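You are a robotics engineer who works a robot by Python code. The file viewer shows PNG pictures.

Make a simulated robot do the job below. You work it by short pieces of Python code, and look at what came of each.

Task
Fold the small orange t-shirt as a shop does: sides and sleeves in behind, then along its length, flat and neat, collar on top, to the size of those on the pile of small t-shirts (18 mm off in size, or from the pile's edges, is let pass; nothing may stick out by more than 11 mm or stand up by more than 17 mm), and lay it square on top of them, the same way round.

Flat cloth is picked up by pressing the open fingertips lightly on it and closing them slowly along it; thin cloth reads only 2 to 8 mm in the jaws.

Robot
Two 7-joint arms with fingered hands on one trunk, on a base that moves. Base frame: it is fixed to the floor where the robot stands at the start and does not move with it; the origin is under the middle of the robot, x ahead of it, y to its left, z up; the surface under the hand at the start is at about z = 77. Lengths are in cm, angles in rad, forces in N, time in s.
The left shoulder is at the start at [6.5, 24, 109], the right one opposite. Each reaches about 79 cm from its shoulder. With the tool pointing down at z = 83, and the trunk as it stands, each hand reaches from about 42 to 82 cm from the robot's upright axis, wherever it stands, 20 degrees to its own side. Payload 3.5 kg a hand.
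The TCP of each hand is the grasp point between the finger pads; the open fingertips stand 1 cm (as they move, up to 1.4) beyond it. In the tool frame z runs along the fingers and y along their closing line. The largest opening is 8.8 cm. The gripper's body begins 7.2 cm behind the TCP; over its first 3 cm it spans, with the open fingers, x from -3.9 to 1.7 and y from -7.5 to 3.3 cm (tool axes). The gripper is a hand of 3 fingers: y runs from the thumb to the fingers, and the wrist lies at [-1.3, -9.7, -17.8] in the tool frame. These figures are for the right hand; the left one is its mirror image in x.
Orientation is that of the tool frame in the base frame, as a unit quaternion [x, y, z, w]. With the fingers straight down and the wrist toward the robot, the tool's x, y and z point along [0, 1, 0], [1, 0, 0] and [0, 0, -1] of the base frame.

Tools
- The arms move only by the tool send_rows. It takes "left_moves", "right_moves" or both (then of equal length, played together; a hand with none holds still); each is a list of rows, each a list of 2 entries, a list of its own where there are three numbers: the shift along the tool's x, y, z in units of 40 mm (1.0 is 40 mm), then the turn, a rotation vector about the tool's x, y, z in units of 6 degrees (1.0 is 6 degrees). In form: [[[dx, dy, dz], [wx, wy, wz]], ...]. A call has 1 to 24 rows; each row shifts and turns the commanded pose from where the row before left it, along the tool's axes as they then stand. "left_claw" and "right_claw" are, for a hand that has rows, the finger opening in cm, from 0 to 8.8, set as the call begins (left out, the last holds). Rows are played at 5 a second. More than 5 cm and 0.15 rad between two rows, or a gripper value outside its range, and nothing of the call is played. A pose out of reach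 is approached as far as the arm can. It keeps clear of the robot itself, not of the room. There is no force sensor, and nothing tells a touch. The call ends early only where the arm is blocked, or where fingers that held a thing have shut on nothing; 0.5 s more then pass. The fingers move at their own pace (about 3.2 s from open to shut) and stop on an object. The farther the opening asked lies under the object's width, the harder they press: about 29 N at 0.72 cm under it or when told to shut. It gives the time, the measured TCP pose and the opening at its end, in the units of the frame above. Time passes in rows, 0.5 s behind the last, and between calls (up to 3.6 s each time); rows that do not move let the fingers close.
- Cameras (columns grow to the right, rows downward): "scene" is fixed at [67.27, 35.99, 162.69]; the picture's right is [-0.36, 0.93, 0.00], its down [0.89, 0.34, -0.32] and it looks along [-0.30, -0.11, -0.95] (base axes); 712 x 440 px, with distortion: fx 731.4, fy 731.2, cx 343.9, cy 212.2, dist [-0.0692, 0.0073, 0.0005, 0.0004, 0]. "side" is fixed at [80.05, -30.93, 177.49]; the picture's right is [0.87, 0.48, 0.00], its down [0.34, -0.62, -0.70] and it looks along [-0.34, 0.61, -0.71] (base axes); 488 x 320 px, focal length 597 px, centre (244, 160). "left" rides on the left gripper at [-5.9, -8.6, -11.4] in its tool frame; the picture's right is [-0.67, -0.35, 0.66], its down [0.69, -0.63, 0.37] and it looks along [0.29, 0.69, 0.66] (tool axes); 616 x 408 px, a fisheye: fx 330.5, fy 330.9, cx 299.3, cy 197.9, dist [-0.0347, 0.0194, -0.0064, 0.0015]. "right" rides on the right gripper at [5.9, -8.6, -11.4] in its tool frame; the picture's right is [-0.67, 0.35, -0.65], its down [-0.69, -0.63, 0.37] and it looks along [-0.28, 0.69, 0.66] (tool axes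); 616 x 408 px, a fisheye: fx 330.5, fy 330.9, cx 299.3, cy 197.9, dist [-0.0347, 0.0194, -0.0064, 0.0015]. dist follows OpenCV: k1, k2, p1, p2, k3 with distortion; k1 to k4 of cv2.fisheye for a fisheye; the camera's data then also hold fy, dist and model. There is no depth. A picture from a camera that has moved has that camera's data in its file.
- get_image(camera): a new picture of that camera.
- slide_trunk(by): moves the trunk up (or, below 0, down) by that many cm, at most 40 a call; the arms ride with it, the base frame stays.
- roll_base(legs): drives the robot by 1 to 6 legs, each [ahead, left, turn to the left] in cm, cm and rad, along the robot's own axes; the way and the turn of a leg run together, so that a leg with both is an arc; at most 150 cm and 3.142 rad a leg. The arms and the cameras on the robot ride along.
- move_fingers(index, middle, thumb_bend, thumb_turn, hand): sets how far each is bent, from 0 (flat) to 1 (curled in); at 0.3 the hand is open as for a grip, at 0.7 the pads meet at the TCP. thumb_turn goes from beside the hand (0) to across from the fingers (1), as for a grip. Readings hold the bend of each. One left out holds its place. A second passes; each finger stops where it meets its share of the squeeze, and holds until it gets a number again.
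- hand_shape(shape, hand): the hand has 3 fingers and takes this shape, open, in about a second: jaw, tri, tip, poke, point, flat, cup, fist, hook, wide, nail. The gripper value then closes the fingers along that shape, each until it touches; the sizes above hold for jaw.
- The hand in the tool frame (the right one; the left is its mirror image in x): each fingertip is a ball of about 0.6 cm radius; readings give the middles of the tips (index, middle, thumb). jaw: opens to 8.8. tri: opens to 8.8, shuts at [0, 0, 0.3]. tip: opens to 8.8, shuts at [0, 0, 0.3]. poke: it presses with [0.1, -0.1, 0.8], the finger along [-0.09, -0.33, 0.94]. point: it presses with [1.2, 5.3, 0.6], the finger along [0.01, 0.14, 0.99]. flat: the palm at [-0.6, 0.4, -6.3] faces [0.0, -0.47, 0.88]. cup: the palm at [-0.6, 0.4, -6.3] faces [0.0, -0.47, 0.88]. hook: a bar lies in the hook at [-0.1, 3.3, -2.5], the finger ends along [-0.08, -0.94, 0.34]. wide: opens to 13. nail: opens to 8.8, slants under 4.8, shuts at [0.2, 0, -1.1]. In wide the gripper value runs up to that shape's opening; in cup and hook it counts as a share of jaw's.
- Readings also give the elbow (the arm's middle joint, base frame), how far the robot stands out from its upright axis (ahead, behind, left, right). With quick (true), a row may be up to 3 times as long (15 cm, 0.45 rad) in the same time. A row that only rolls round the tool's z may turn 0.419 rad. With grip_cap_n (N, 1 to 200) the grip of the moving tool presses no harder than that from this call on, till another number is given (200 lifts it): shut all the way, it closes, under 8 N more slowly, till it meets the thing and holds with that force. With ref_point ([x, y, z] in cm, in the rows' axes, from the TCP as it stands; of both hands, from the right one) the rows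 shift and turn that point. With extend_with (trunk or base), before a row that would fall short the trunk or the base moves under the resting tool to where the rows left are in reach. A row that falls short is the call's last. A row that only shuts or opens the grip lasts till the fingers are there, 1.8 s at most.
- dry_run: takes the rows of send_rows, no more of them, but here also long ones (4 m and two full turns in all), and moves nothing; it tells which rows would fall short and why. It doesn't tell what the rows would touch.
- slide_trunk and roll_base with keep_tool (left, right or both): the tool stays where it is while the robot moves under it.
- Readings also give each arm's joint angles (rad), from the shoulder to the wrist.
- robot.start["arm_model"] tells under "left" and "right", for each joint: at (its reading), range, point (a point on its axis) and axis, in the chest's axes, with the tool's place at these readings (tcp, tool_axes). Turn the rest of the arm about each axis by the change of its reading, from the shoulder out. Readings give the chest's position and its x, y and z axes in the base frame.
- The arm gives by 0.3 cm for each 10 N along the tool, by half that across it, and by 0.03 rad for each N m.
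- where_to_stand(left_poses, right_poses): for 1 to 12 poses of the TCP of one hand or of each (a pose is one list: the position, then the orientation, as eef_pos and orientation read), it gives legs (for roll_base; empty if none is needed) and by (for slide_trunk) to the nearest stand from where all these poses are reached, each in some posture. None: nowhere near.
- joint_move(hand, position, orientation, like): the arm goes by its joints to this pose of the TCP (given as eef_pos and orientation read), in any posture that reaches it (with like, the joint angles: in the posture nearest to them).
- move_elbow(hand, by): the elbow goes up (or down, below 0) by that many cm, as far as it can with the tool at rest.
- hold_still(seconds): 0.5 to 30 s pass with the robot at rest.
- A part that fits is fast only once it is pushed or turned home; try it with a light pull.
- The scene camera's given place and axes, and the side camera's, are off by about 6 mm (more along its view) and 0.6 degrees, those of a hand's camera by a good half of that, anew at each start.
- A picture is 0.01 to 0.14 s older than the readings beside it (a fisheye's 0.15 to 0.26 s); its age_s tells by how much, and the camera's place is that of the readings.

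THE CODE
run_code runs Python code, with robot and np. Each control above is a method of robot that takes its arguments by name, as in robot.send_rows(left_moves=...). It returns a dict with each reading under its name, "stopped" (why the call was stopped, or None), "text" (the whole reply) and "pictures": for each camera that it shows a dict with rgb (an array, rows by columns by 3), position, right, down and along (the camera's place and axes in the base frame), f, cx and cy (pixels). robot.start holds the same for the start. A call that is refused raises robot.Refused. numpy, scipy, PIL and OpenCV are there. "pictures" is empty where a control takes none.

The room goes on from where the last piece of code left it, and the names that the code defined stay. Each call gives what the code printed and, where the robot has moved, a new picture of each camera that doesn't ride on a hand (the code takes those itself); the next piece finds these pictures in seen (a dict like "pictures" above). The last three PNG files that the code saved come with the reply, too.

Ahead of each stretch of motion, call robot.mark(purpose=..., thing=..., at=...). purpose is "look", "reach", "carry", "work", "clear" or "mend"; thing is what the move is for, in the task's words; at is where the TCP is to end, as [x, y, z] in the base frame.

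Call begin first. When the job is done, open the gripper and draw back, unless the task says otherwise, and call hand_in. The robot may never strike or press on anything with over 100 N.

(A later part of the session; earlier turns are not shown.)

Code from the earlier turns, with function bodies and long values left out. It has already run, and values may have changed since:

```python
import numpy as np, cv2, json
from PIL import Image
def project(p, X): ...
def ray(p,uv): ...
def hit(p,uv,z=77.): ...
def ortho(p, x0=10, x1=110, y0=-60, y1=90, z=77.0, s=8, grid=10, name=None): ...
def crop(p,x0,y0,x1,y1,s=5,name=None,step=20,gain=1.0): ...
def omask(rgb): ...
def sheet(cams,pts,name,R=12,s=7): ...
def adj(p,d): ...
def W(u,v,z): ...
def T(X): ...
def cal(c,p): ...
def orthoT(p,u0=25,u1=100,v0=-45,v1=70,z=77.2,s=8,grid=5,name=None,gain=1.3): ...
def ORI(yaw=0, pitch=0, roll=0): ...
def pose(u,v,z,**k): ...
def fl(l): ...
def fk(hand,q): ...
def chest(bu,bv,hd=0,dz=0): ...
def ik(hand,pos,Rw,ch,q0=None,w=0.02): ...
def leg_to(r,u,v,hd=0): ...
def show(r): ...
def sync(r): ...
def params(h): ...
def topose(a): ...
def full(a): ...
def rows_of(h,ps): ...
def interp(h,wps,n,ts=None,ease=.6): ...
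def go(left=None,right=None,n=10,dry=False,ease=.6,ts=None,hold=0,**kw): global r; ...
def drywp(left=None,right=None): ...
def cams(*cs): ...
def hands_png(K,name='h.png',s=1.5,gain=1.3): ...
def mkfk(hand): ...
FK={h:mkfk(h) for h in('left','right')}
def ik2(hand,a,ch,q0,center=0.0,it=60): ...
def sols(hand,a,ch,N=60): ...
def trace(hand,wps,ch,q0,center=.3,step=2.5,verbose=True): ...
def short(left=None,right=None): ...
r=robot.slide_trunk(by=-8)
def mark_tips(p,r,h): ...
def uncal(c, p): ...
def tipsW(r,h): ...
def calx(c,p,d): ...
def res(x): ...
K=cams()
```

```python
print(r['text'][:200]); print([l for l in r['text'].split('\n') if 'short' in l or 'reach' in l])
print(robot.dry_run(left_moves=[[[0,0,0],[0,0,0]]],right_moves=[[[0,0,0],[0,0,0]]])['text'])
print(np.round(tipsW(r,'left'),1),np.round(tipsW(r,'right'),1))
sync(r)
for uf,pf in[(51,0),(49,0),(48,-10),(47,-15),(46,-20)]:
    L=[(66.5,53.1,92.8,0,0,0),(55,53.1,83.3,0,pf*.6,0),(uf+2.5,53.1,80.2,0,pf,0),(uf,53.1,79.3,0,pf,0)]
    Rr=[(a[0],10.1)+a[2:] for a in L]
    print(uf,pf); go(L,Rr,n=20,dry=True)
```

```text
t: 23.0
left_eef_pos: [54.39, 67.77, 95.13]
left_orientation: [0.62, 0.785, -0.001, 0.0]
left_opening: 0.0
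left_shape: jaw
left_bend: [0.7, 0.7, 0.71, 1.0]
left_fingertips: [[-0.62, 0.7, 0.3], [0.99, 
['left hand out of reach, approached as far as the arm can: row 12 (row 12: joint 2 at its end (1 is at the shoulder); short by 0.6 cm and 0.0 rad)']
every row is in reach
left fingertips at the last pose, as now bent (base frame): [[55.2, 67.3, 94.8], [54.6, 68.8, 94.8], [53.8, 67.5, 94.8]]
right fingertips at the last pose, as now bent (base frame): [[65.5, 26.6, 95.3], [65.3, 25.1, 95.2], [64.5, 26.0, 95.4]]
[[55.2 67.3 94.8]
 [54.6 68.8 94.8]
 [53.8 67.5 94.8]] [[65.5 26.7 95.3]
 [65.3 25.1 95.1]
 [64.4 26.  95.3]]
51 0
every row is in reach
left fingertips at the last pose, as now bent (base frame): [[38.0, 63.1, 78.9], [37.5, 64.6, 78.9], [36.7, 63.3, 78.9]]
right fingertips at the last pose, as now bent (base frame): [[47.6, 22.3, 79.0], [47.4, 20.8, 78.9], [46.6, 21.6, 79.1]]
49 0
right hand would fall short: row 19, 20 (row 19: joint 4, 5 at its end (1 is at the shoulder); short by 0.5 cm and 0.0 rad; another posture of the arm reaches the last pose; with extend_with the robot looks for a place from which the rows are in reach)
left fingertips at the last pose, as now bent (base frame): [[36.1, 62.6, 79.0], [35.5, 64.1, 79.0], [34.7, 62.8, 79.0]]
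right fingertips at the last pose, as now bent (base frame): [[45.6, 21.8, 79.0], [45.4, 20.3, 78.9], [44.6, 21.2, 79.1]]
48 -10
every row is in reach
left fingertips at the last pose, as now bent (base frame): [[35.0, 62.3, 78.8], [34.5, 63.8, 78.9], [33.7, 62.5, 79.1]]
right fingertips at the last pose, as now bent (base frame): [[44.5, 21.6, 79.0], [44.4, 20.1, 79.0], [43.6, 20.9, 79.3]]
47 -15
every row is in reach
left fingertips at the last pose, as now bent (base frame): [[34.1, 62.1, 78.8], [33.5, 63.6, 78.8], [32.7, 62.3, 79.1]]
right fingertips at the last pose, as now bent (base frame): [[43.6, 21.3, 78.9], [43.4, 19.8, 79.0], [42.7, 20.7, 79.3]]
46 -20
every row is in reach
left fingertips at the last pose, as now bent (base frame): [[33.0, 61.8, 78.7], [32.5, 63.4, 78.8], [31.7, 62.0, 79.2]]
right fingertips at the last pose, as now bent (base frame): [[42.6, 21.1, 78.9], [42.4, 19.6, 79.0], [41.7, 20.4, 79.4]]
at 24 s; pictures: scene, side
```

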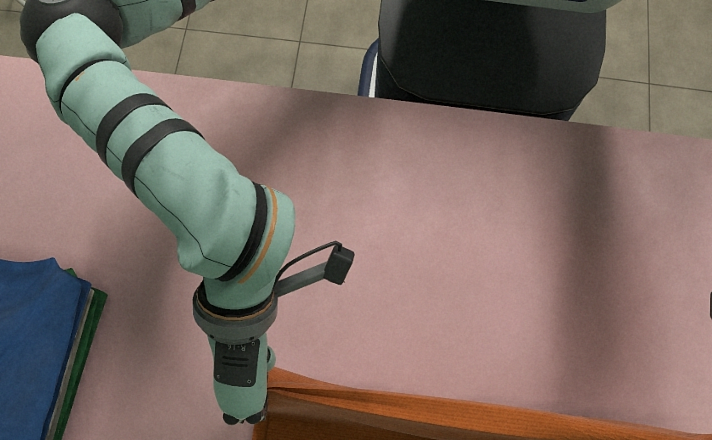

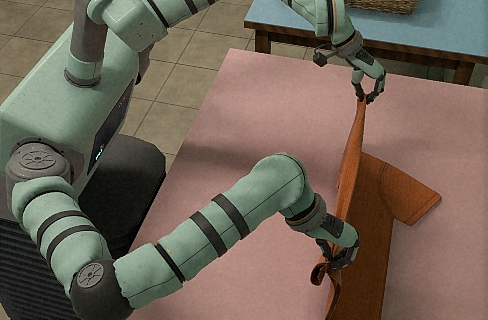

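```python
_go=go
def go(*a,**k):
    o=_go(*a,**k)
    if not k.get('dry'):
        bad=[l for l in o['text'].split('\n') if 'out of reach' in l or 'short' in l]
        if bad: print('!!',bad); sync(o)
    return o
go([(66.5,53.15,92.8),(56,53.1,83.6)],[(66.5,10.1,92.8),(55.9,10.1,83.6)],n=16,ease=.5)
K=cams(); hands_png(K)
crop(K['side'],170,60,470,320,4,'a.png',gain=1.4)
```

```text
t 27.6 stopped None
left [56.05 53.06 83.6 ] ypr [ 0.4  0.1 -0.1] open 0.0 bend [0.7, 0.7, 0.71, 1.0] 
    tips [[56.75, 52.45, 83.3], [56.47, 54.06, 83.32], [55.45, 52.96, 83.29]] 
    q [-0.869, 2.335, 1.196, 2.185, 1.428, -1.168, 1.772] elb [ 31.4  77.  111.6]
right [55.9  10.07 83.61] ypr [ 0.3 -0.1  0.3] open 0.0 bend [0.71, 0.72, 0.68, 1.0] 
    tips [[56.31, 10.63, 83.37], [55.82, 9.13, 83.14], [55.16, 10.21, 83.36]] 
    q [1.496, 1.457, -1.052, 2.33, -2.58, 1.573, -2.278] elb [ 33.7 -17.3 103. ]
base [ 3.7 31.7] -0.1 chest z 100.24
  err left [ 0.05 -0.04 -0.  ]
  err right [-0.   -0.03  0.01]
at 28 s; pictures: scene, side, h.png, a.png
```

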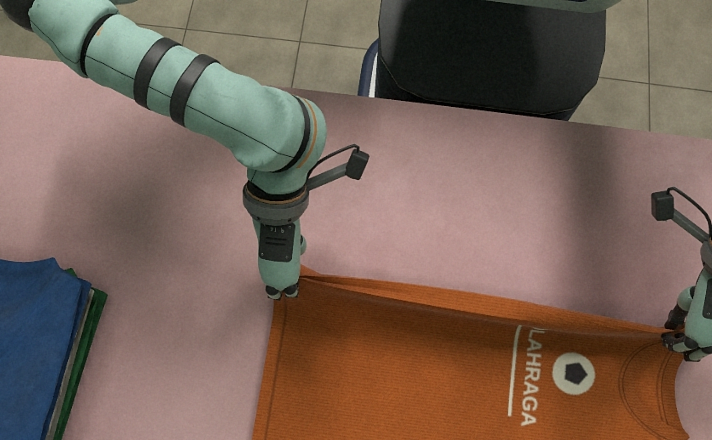

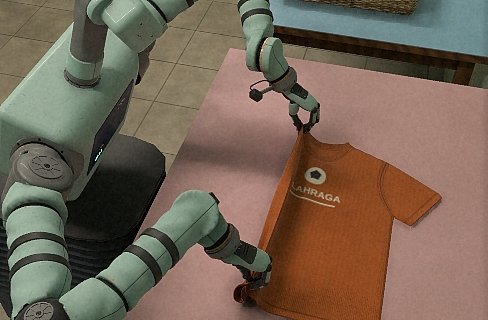

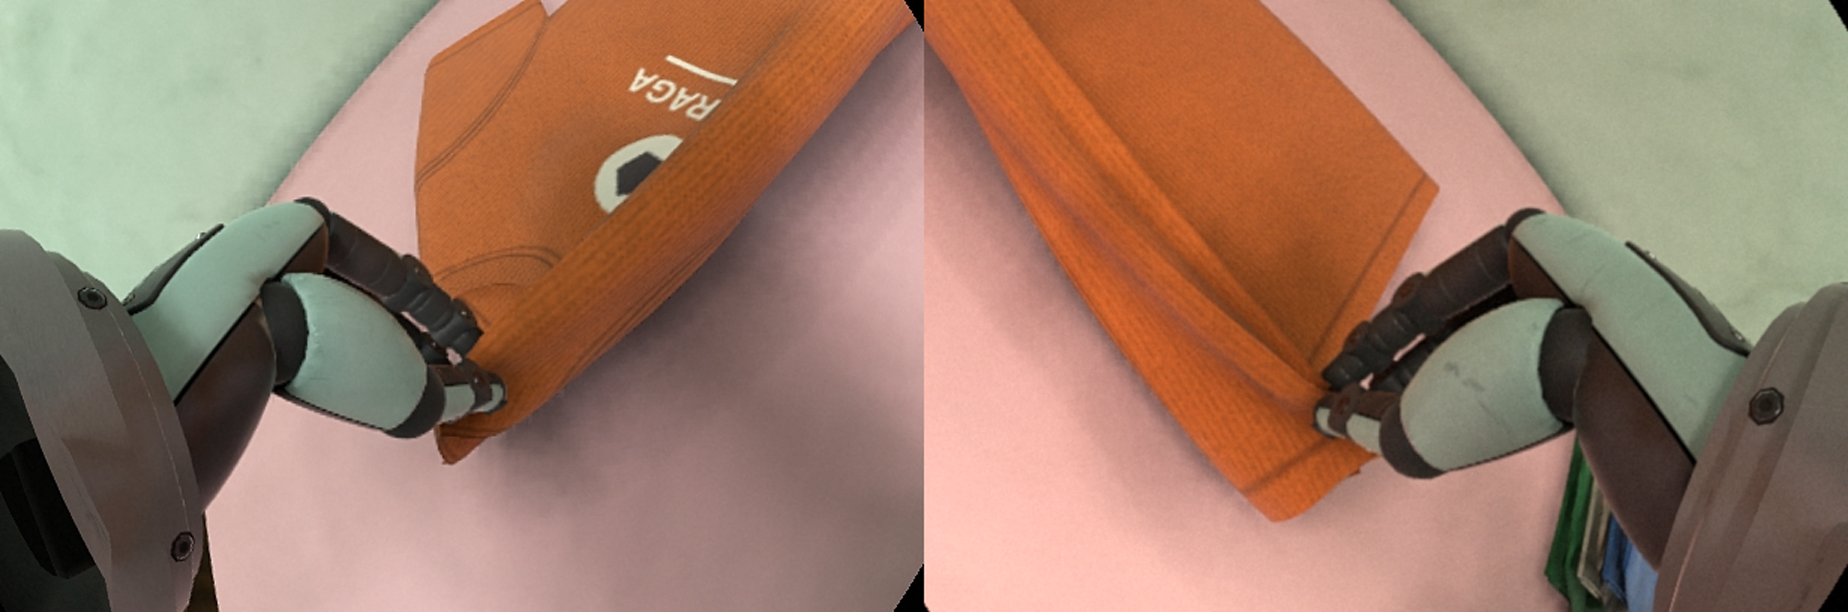

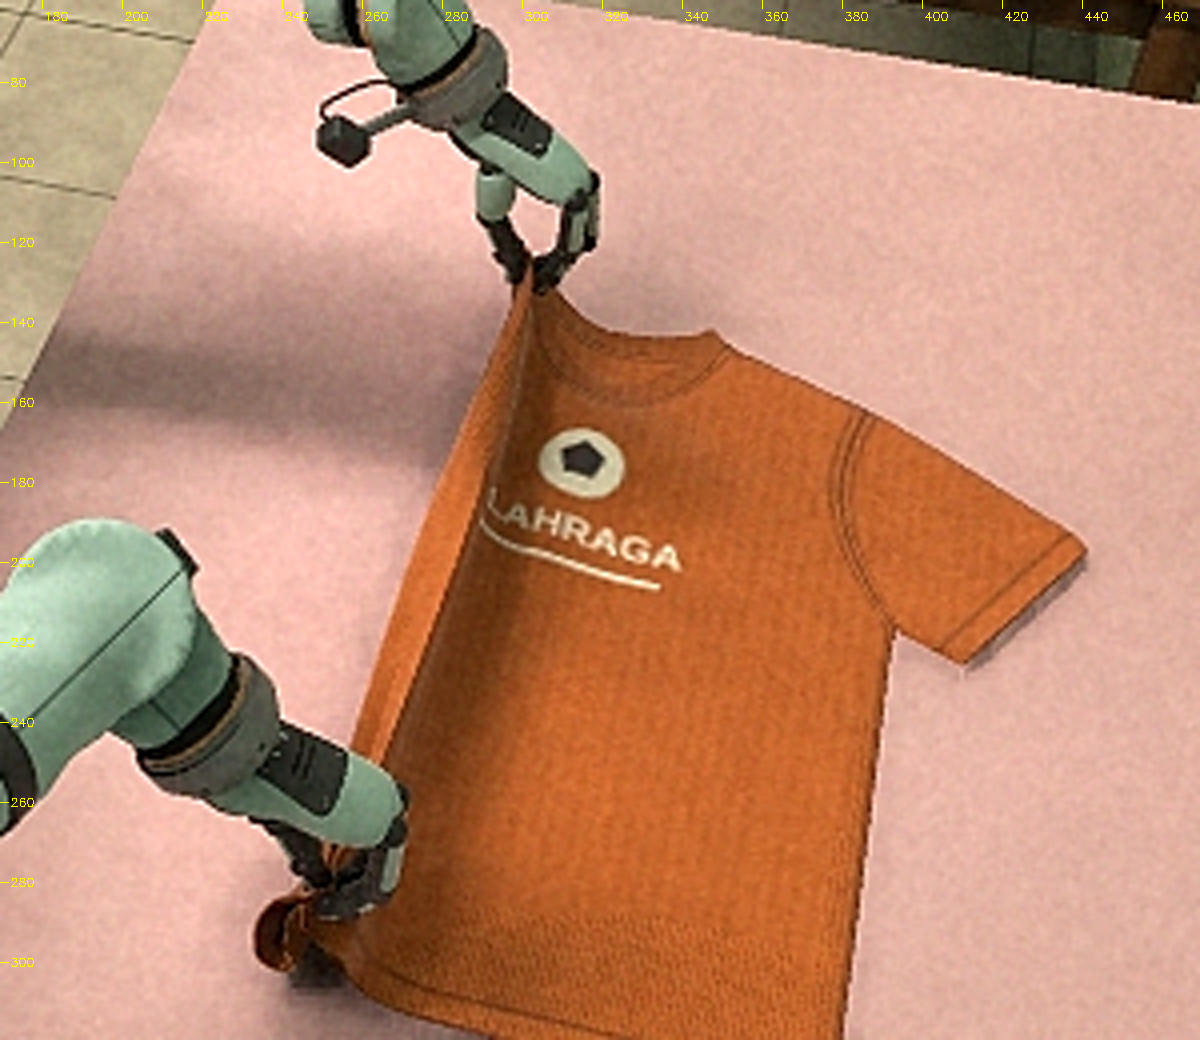

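```python
L=[(53.8,53.1,82.0,0,0,0),(50,53.1,80.8,0,-5,0),(46.5,53.05,79.3,0,-14,0)]
Rr=[(a[0],10.15)+a[2:] for a in L]
d=go(L,Rr,n=12,dry=True)
if 'every row' in d['text']:
    go(L,Rr,n=12,ease=.5)
    K=cams(); hands_png(K)
    crop(K['side'],170,60,470,320,4,'a.png',gain=1.4)
    orthoT(K['scene'],35,80,0,65,s=16,name='b.png',z=77.5)
```

```text
every row is in reach
left fingertips at the last pose, as now bent (base frame): [[33.6, 61.9, 78.8], [33.0, 63.4, 78.8], [32.2, 62.1, 79.1]]
right fingertips at the last pose, as now bent (base frame): [[43.1, 21.2, 79.0], [42.9, 19.8, 79.0], [42.2, 20.6, 79.3]]
t 30.4 stopped None
left [46.55 52.96 79.22] ypr [  0.3 -13.8   0.1] open 0.0 bend [0.7, 0.7, 0.71, 1.0] 
    tips [[47.16, 52.34, 78.76], [46.9, 53.95, 78.85], [45.89, 52.85, 79.06]] 
    q [-0.785, 2.309, 1.033, 2.381, 1.566, -1.182, 1.822] elb [ 30.4  77.5 112.1]
right [46.55 10.06 79.28] ypr [  0.1 -14.    0.2] open 0.0 bend [0.71, 0.72, 0.68, 1.0] 
    tips [[46.9, 10.62, 78.95], [46.37, 9.12, 78.85], [45.79, 10.2, 79.22]] 
    q [1.417, 1.51, -1.079, 2.508, -2.468, 1.637, -2.217] elb [ 32.1 -18.3 102.6]
base [ 3.7 31.7] -0.1 chest z 100.26
  err left [ 0.05 -0.09 -0.08]
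  err right [ 0.05 -0.09 -0.02]
at 31 s; pictures: scene, side, h.png, a.png, b.png
```

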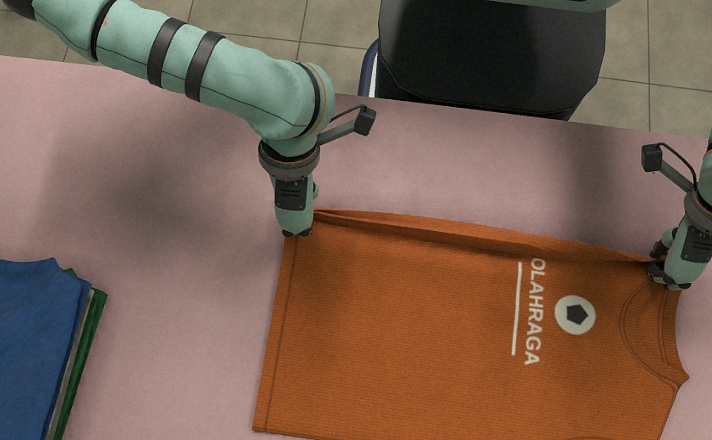

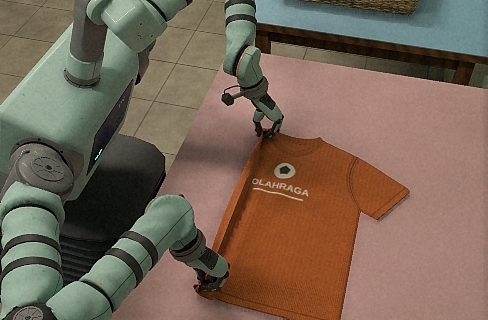

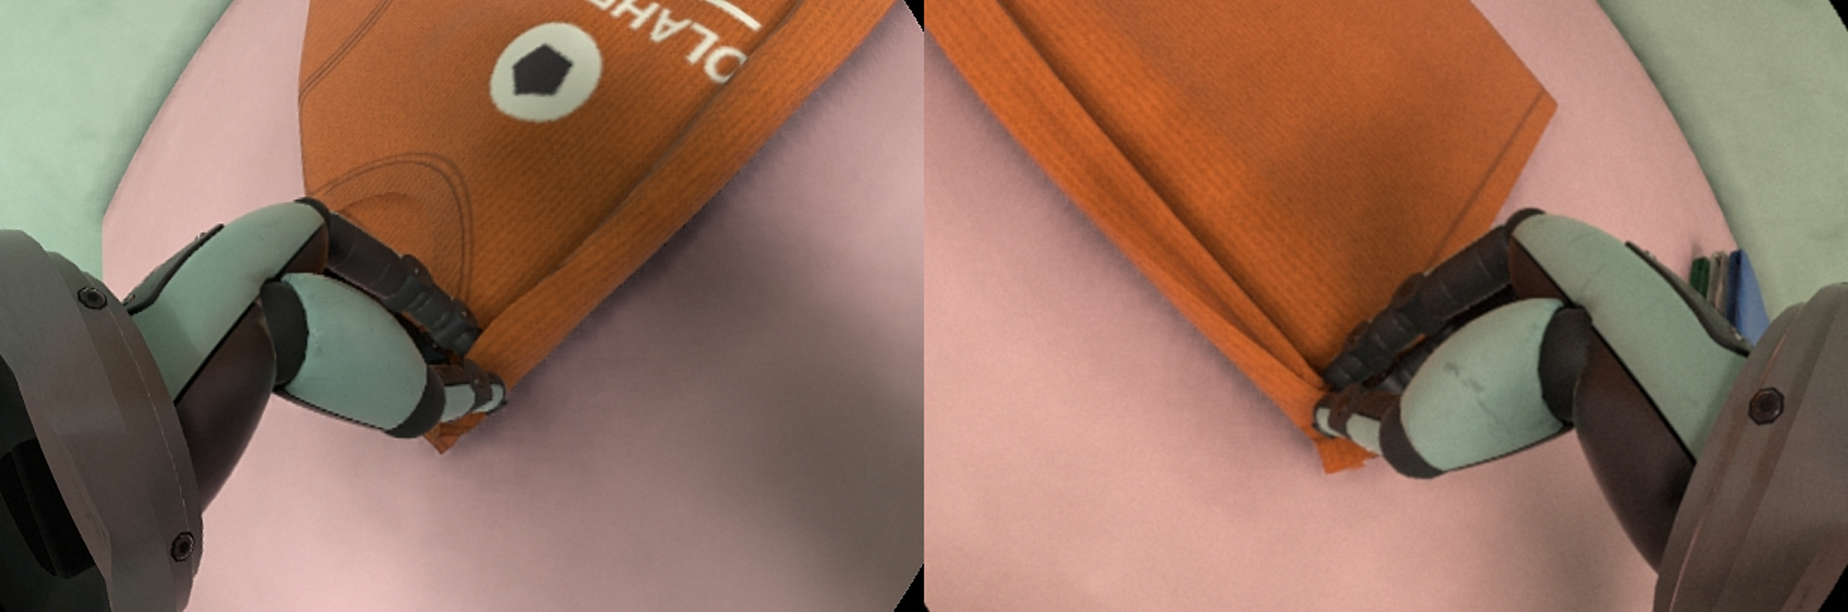

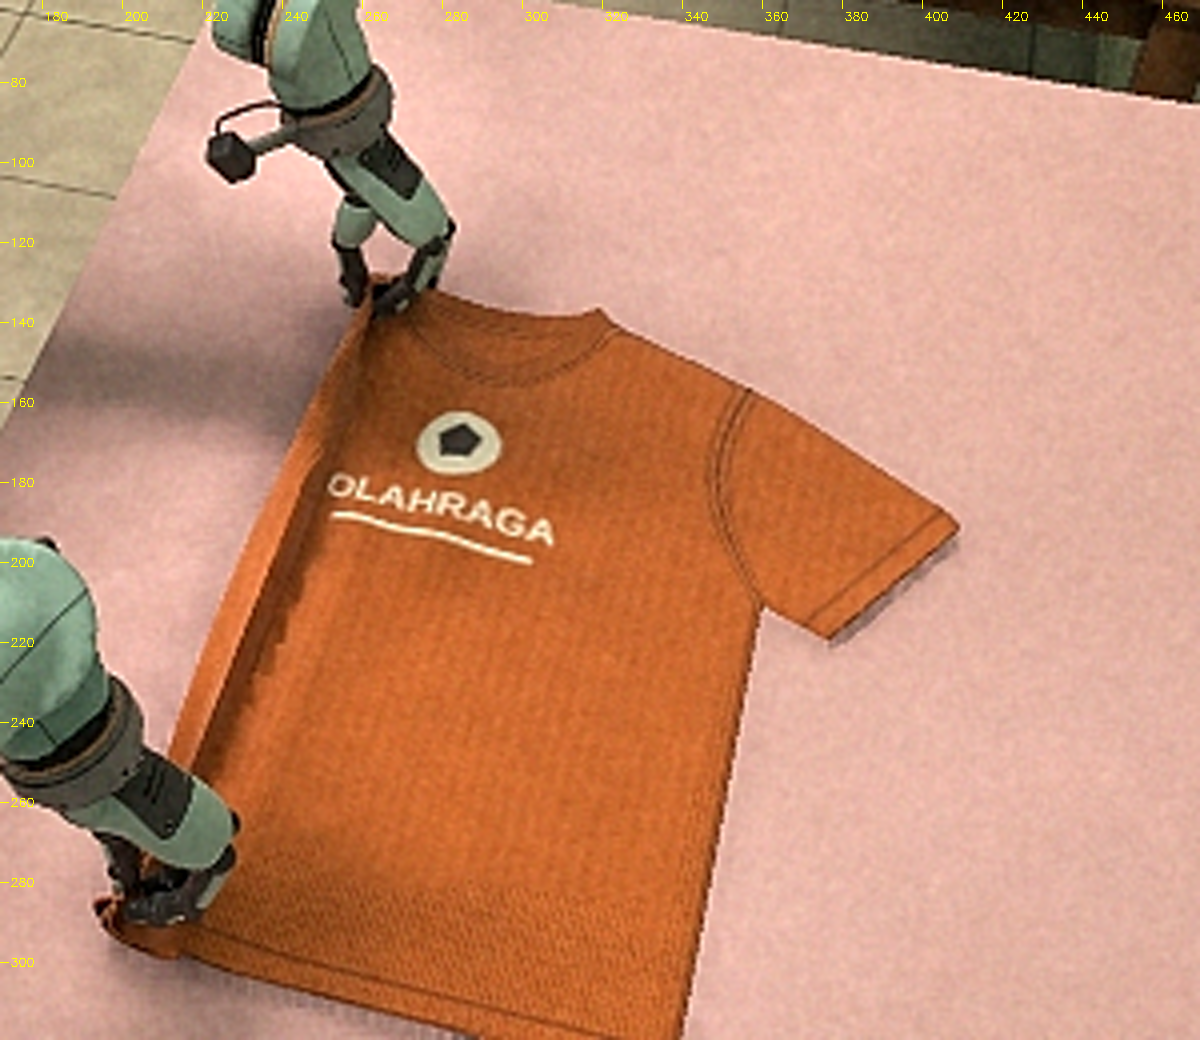

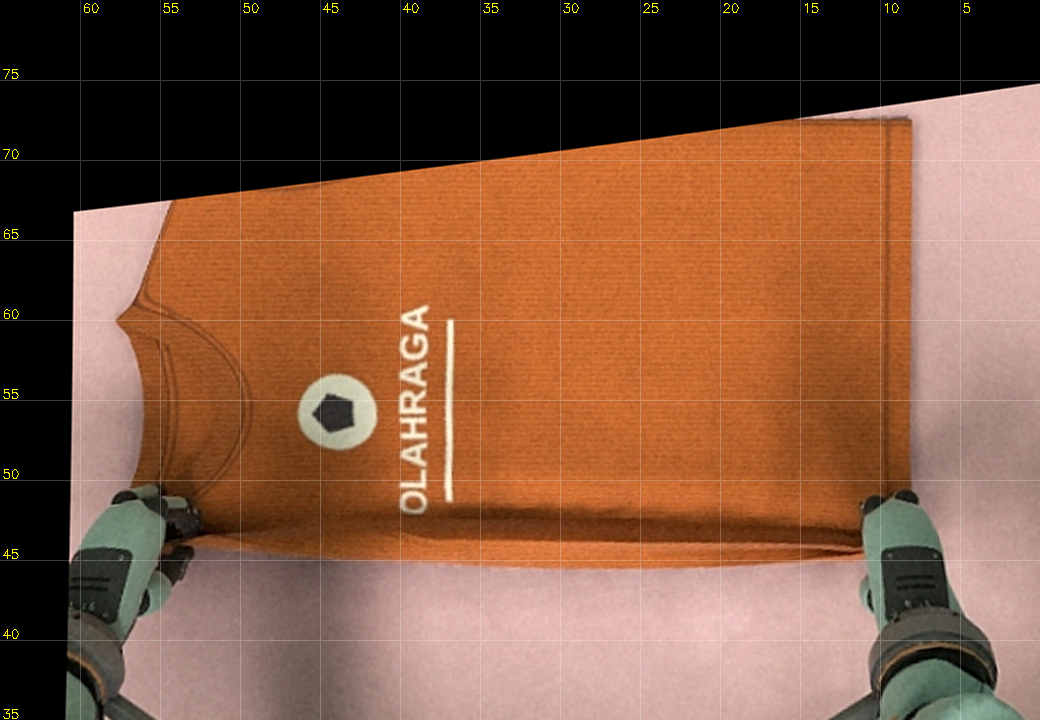

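```python
robot.mark(purpose='clear',thing='orange t-shirt, near side fold',at=[float(a) for a in W(45.3,53,81)])
L=[(46.2,53.05,79.4,0,-16,0),(45.3,53.05,80.6,0,-20,0)]
Rr=[(a[0],10.15)+a[2:] for a in L]
d=go(L,Rr,n=7,dry=True)
if 'every row' in d['text']:
    go(L,Rr,n=7,ease=.8,left_claw=3.6,right_claw=3.6)
    K=cams(); hands_png(K)
    crop(K['side'],170,60,470,320,4,'a.png',gain=1.4)
    orthoT(K['scene'],35,80,0,65,s=16,name='b.png',z=77.5)
```

```text
every row is in reach
left fingertips at the last pose, as now bent (base frame): [[32.4, 61.6, 80.0], [31.8, 63.1, 80.1], [31.1, 61.8, 80.4]]
right fingertips at the last pose, as now bent (base frame): [[41.9, 20.9, 80.2], [41.7, 19.5, 80.3], [41.0, 20.3, 80.7]]
t 32.6 stopped None
left [45.32 52.97 80.53] ypr [  0.1 -19.6  -0. ] open 3.72 bend [0.54, 0.54, 0.53, 1.0] 
    tips [[47.45, 52.48, 79.48], [47.49, 53.87, 79.41], [42.94, 52.96, 81.2]] 
    q [-0.733, 2.295, 1.042, 2.353, 1.78, -1.216, 1.707] elb [ 30.   77.7 112.7]
right [45.35 10.1  80.57] ypr [  0.3 -19.8   0. ] open 3.58 bend [0.54, 0.54, 0.54, 1.0] 
    tips [[47.49, 10.59, 79.45], [47.48, 9.15, 79.51], [42.93, 10.07, 81.12]] 
    q [1.466, 1.511, -1.056, 2.48, -2.321, 1.689, -2.292] elb [ 32.3 -18.1 103.3]
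base [ 3.7 31.7] -0.1 chest z 100.26
  err left [ 0.02 -0.08 -0.07]
  err right [ 0.05 -0.05 -0.03]
at 33 s; pictures: scene, side, h.png, a.png, b.png
```

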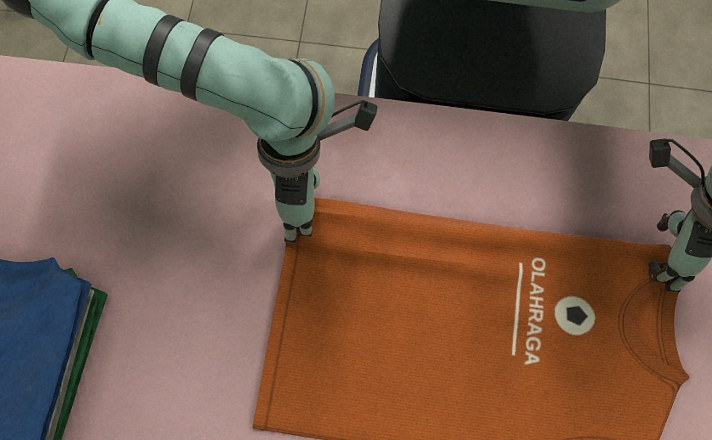

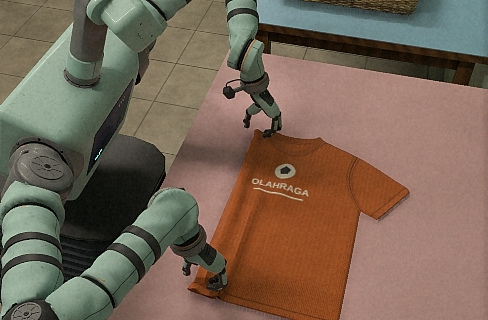

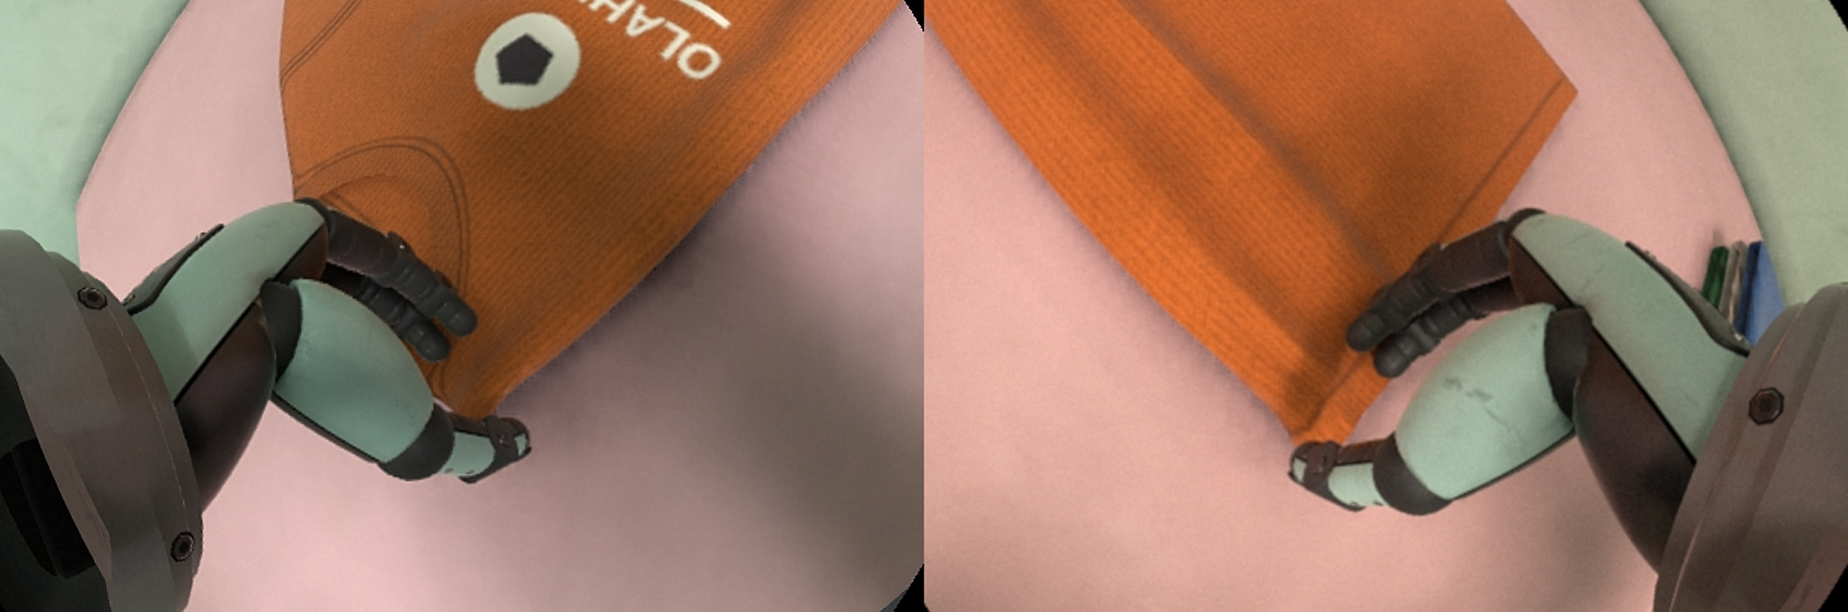

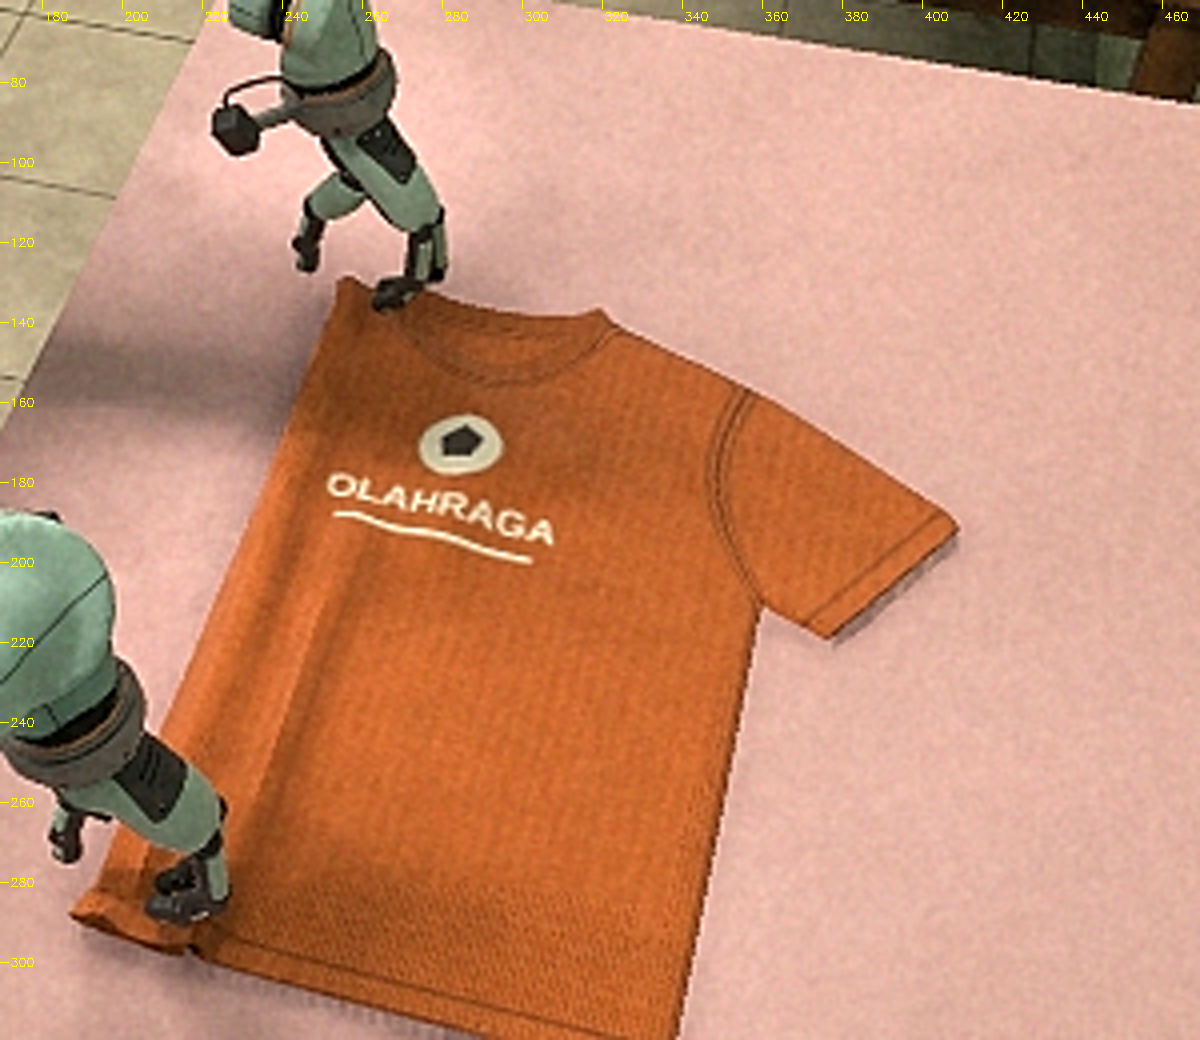

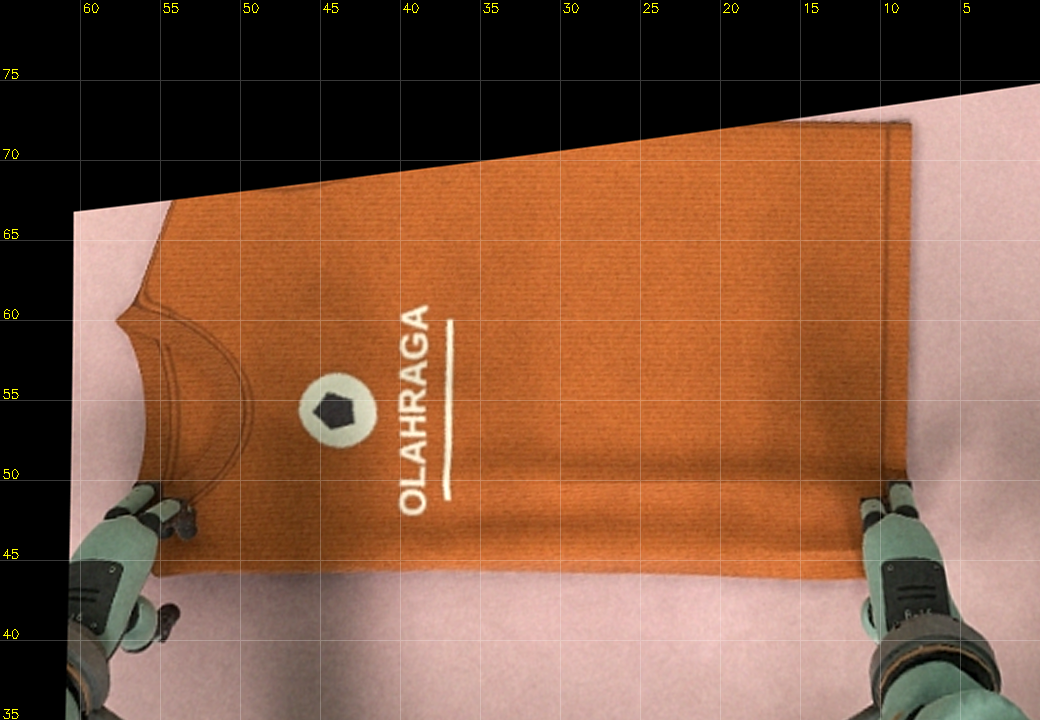

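```python
crop(K['side'],175,255,255,320,14,'a.png',gain=1.7,step=10)
def enh(im,lo=2,hi=98):
    g=cv2.GaussianBlur(im[...,0].astype(np.float32),(0,0),2.0); m=omask(im)
    a,b=np.percentile(g[m],[lo,hi]); return np.repeat(np.clip((g-a)/(b-a)*255,0,255).astype(np.uint8)[...,None],3,2)
a=orthoT(K['scene'],38,75,3,62,s=16,z=77.5,grid=0,gain=1);b=orthoT(K['side'],38,75,3,62,s=16,z=77.5,grid=0,gain=1)
Image.fromarray(np.vstack([enh(a),enh(b)])).save('b.png')
crop(K['right'],150,100,400,330,4,'c.png',gain=1.2)
```

```text
at 33 s; pictures: a.png, b.png, c.png
```

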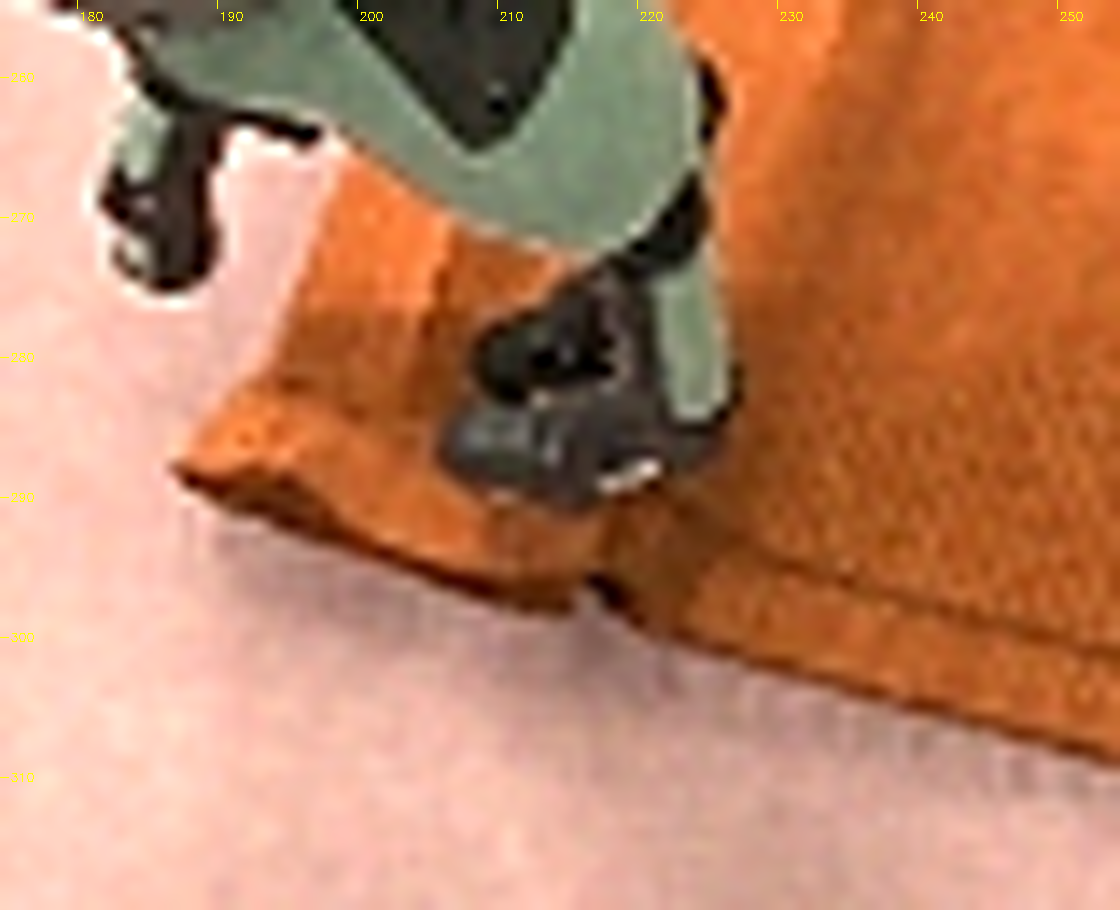

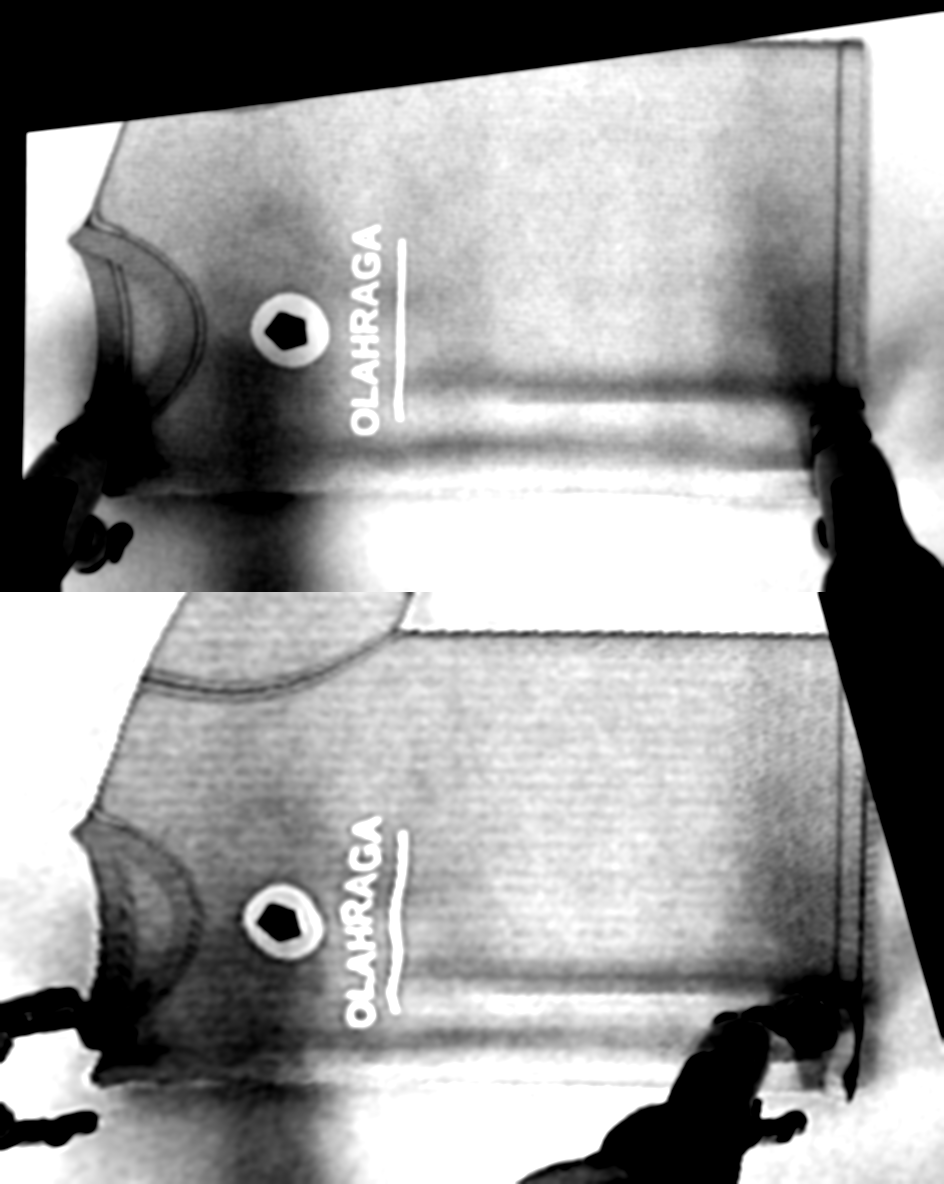

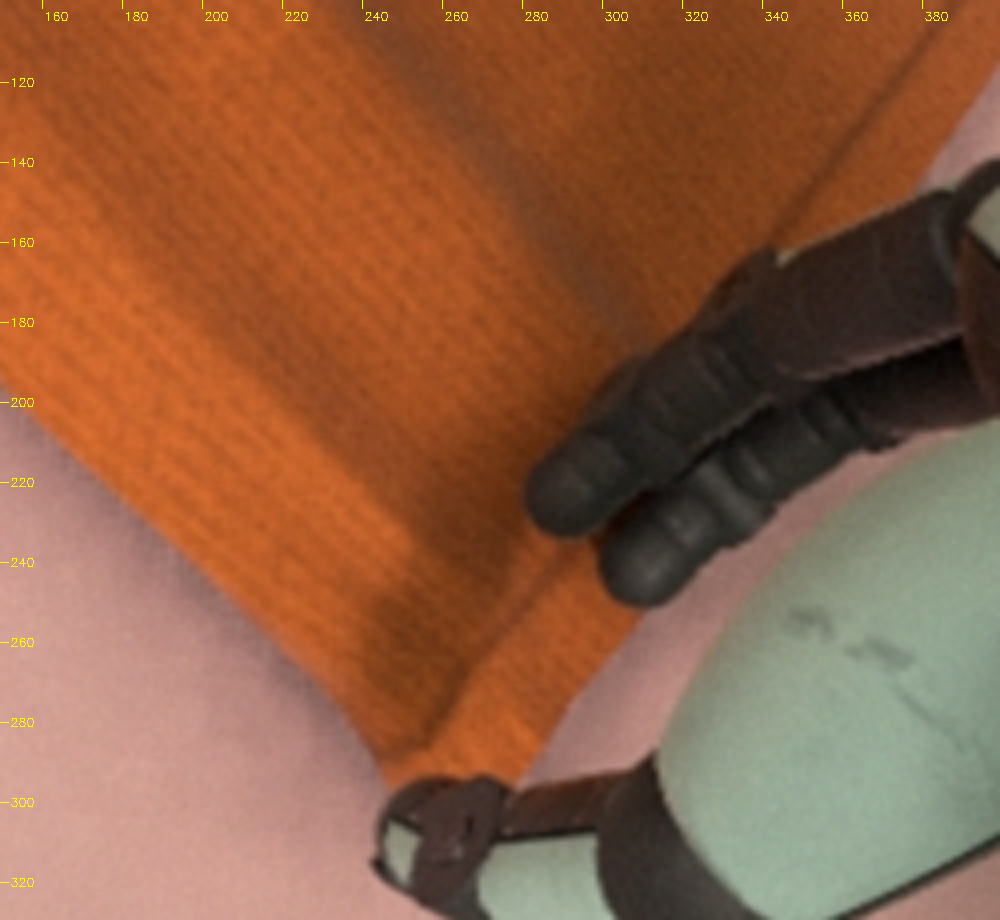

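```python
def chest_now(r): return np.array(r['chest position']),np.array(r['chest axes']).T
ch=chest_now(r)
seq2=[(47,85,-12),(64.6,83,0),(64.6,78,0),(54,88,-5),(46,96,-20),(66,79,-10),(67,84,-10)]
print(short([(u,52.8,z,0,p,0) for u,z,p in seq2],[(u,10.4,z,0,p,0) for u,z,p in seq2]))
sols('left',(64.6,52.8,86),ch,50)
pl=[(u,52.8,z,0,p,0) for u,z,p in seq2[1:]]+[(63,32.5,84,-90),(63,32.5,78,-90),(63,35,105,-90),(62,40,110,0)]
trace('left',pl,ch,[1.4,1.1,-1.0,1.8,1.4,-1.5,1.4])
pr=[(u,10.4,z,0,p,0) for u,z,p in seq2]+[(46,32.5,84,-90),(46,32.5,78,-90),(46,35,105,-90),(62,23,110,0)]
trace('right',pr,ch,r['right_joint angles'])
```

```text
left hand would fall short: row 6, 7 (row 6: joint 1, 2 at its end (1 is at the shoulder); short by 3.3 cm and 0.017 rad; another 
   [ 1.21 -0.12  0.5   1.94  0.74 -2.63  0.77] elb [39. 47. 81.] margin 0.24
   [ 1.3  -0.25  0.64  1.95  1.67  2.48  1.7 ] elb [39. 43. 83.] margin 0.16
   [ 1.17  0.96 -0.4   1.94  1.53 -2.08  1.53] elb [39. 74. 90.] margin 0.57
   [ 1.55  1.29 -1.01  1.96  1.54 -1.57  1.55] elb [ 38.  77. 102.] margin 0.55
   [ 1.55  1.29 -1.02  1.96 -2.52  1.56 -2.51] elb [ 38.  77. 102.] margin 0.34
   [ 2.51 -0.37  2.3   1.96  1.65  1.25  1.59] elb [ 37.  32. 109.] margin 0.03
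   [ 2.08  1.36 -1.71  1.97  1.52 -1.2   1.57] elb [ 37.  76. 110.] margin 0.54
   [ 2.12  1.35 -1.76  1.97 -2.27  1.17 -2.21] elb [ 37.  75. 111.] margin 0.54
   [-0.78  2.53  1.08  1.8   1.62 -0.97  1.46] elb [ 35.  72. 113.] margin 0.04
   [ 2.67  1.11 -2.54  1.95  1.48 -0.66  1.62] elb [ 37.  68. 121.] margin 0.03
   [64.6 52.8 83.   0.   0.   0. ] [ 1.44  1.25 -0.97  1.96  1.45 -1.55  1.55] err 0.0 elb [38. 77. 99.] mg 0.55 4
   [64.6 52.8 78.   0.   0.   0. ] [ 1.36  1.22 -1.02  1.95  1.3  -1.46  1.56] err 0.0 elb [38. 77. 97.] mg 0.56 4
   [54.  52.8 88.   0.  -5.   0. ] [ 1.64  1.5  -1.04  2.31  1.77 -1.66  1.77] err 0.0 elb [ 33.  80. 106.] mg 0.2 4
   [ 46.   52.8  96.    0.  -20.    0. ] [ 2.21  1.62 -1.35  2.3   2.41 -1.84  1.77] err 0.0 elb [ 30.  80. 113.] mg 0.21 4
   [ 66.   52.8  79.    0.  -10.    0. ] [ 1.64  1.2  -1.29  1.76  1.6  -1.4   1.42] err 0.0 elb [ 40.  75. 102.] mg 0.76 4
   [ 67.   52.8  84.    0.  -10.    0. ] [ 1.72  1.21 -1.24  1.71  1.72 -1.5   1.39] err 0.0 elb [ 40.  74. 103.] mg 0.81 4
   [ 63.   32.5  84.  -90.    0.    0. ] [ 1.49  0.62 -0.69  1.41  2.07 -1.7  -0.09] err 0.0 elb [46. 62. 92.] mg 0.8 5
   [ 63.   32.5  78.  -90.    0.    0. ] [ 1.36  0.56 -0.66  1.4   1.94 -1.66 -0.17] err 0.0 elb [44. 62. 88.] mg 0.92 5
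   [ 63.  35. 105. -90.   0.   0.] [ 1.91  0.67 -0.59  1.15  2.48 -2.13  0.19] err 0.0 elb [ 47.  60. 105.] mg 0.38 5
   [ 62.  40. 110.   0.   0.   0.] [ 2.36  1.01 -1.26  1.58  2.17 -1.98  1.76] err 0.0 elb [ 41.  65. 117.] mg 0.6 1
   [ 47.   10.4  85.    0.  -12.    0. ] [ 1.75  1.57 -1.23  2.48 -2.29  1.63 -2.22] err 0.86 elb [ 32. -18. 107.] mg 0.03 4
   [64.6 10.4 83.   0.   0.   0. ] [ 2.09  1.31 -1.8   1.97 -2.33  1.13 -2.12] err 0.0 elb [ 38. -12. 110.] mg 0.53 5
   [64.6 10.4 78.   0.   0.   0. ] [ 1.99  1.26 -1.83  1.95 -2.46  1.06 -1.99] err 0.0 elb [ 39. -12. 108.] mg 0.4 5
   [54.  10.4 88.   0.  -5.   0. ] [ 2.16  1.52 -1.66  2.32 -2.25  1.41 -2.2 ] err 0.0 elb [ 33. -16. 112.] mg 0.2 4
   [ 46.   10.4  96.    0.  -20.    0. ] [ 2.27  1.59 -1.41  2.3  -1.88  1.82 -2.51] err 0.0 elb [ 30. -17. 113.] mg 0.22 4
   [ 66.   10.4  79.    0.  -10.    0. ] [ 2.03  1.19 -1.83  1.75 -2.09  1.08 -2.3 ] err 0.0 elb [ 41. -10. 108.] mg 0.7 7
   [ 67.   10.4  84.    0.  -10.    0. ] [ 2.12  1.2  -1.81  1.7  -1.99  1.17 -2.44] err 0.0 elb [ 40. -10. 111.] mg 0.57 7
   [ 46.   32.5  84.  -90.    0.    0. ] [ 2.43  0.33 -1.81  1.67 -1.74  2.09 -0.68] err 0.0 elb [ 43.  17. 115.] mg 0.53 1
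   [ 46.   32.5  78.  -90.    0.    0. ] [ 2.32  0.26 -1.85  1.66 -1.78  1.99 -0.57] err 0.0 elb [ 45.  18. 111.] mg 0.65 1
   [ 46.  35. 105. -90.   0.   0.] [ 2.91  0.33 -1.93  1.3  -1.75  2.62 -1.48] err 0.0 elb [ 33.  19. 126.] mg 0.05 1
   [ 62.  23. 110.   0.   0.   0.] [ 2.58  1.01 -1.57  1.57 -2.    1.74 -2.57] err 0.0 elb [ 38.  -2. 121.] mg 0.39 1
at 33 s; pictures: scene, side
```

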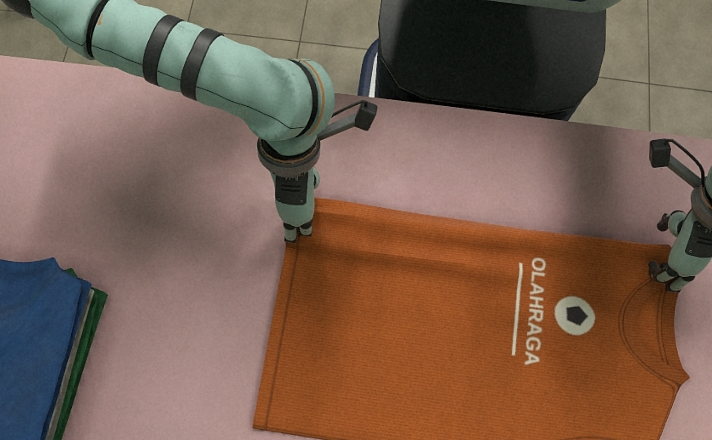

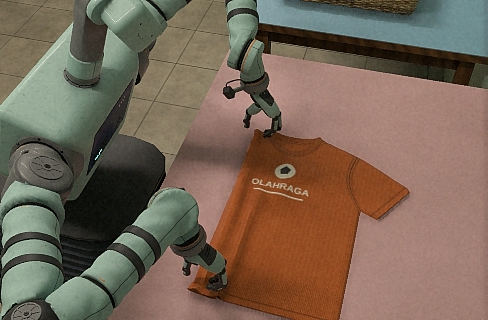

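```python
robot.mark(purpose='reach',thing='orange t-shirt, far side fold line',at=[float(a) for a in W(64.6,52.8,78.2)])
L=[(47,53,84,0,-17,0),(54,52.9,88,0,-8,0)]
Rr=[(47,10.2,84,0,-17,0),(58,10.4,86,0,-5,0)]
d=go(L,Rr,n=8,dry=True)
if 'every row' in d['text']:
    go(L,Rr,n=8)
    ch=chest_now(r)
    qa=np.array(r['left_joint angles']); qb,e,_=ik2('left',(64.6,52.8,85),ch,[1.55,1.29,-1.01,1.96,1.54,-1.57,1.55])
    print(np.round(qb,2),e)
    for s in np.linspace(0,1,9):
        x,Rm,ps,_=FK['left'](qa+(qb-qa)*s); print(np.round(T(ch[0]+ch[1]@x),1),np.round(T(ch[0]+ch[1]@ps[3]),1))
    K=cams(); hands_png(K)
    orthoT(K['scene'],35,80,0,65,s=16,name='b.png',z=77.5)
```

```text
every row is in reach
left fingertips at the last pose, as now bent (base frame): [[42.5, 64.1, 87.3], [42.2, 65.4, 87.3], [37.7, 63.4, 88.1]]
right fingertips at the last pose, as now bent (base frame): [[56.2, 24.7, 85.5], [56.5, 23.3, 85.5], [51.5, 23.0, 86.0]]
t 34.7 stopped None
left [54.04 52.9  87.97] ypr [ 0.1 -8.   0.1] open 3.72 bend [0.54, 0.54, 0.53, 1.0] 
    tips [[56.34, 52.4, 87.37], [56.39, 53.79, 87.31], [51.57, 52.88, 88.14]] 
    q [-0.649, 2.327, 1.134, 2.136, 1.829, -1.251, 1.581] elb [ 30.   76.6 114.2]
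right [58.01 10.36 86.  ] ypr [ 0.4 -5.3  0.1] open 3.58 bend [0.54, 0.54, 0.54, 1.0] 
    tips [[60.36, 10.86, 85.45], [60.34, 9.42, 85.5], [55.53, 10.33, 85.93]] 
    q [1.593, 1.396, -1.051, 2.169, -2.435, 1.644, -2.44] elb [ 35.5 -15.9 103.8]
base [ 3.7 31.7] -0.1 chest z 100.32
  err left [ 0.04 -0.   -0.03]
  err right [ 0.01 -0.04 -0.  ]
[ 1.52  1.28 -1.02  1.96  1.51 -1.55  1.55] 3.865671559359662e-05
[53.8 52.7 88.3] [ 30.2  76.4 114.3]
[55.8 60.3 91.2] [ 26.2  78.8 114.5]
[56.5 66.4 92.6] [ 23.1  81.1 112.8]
[56.8 70.3 92. ] [ 21.5  82.9 109.7]
[57.6 71.4 90. ] [ 22.  84. 106.]
[59.3 69.4 87.6] [ 24.4  84.1 102.6]
[61.4 65.  85.6] [ 28.4  83.  100.3]
[63.3 59.  84.7] [33.2 80.6 99.7]
[64.6 52.8 85. ] [ 37.9  77.1 101.2]
at 35 s; pictures: scene, side, h.png, b.png
```

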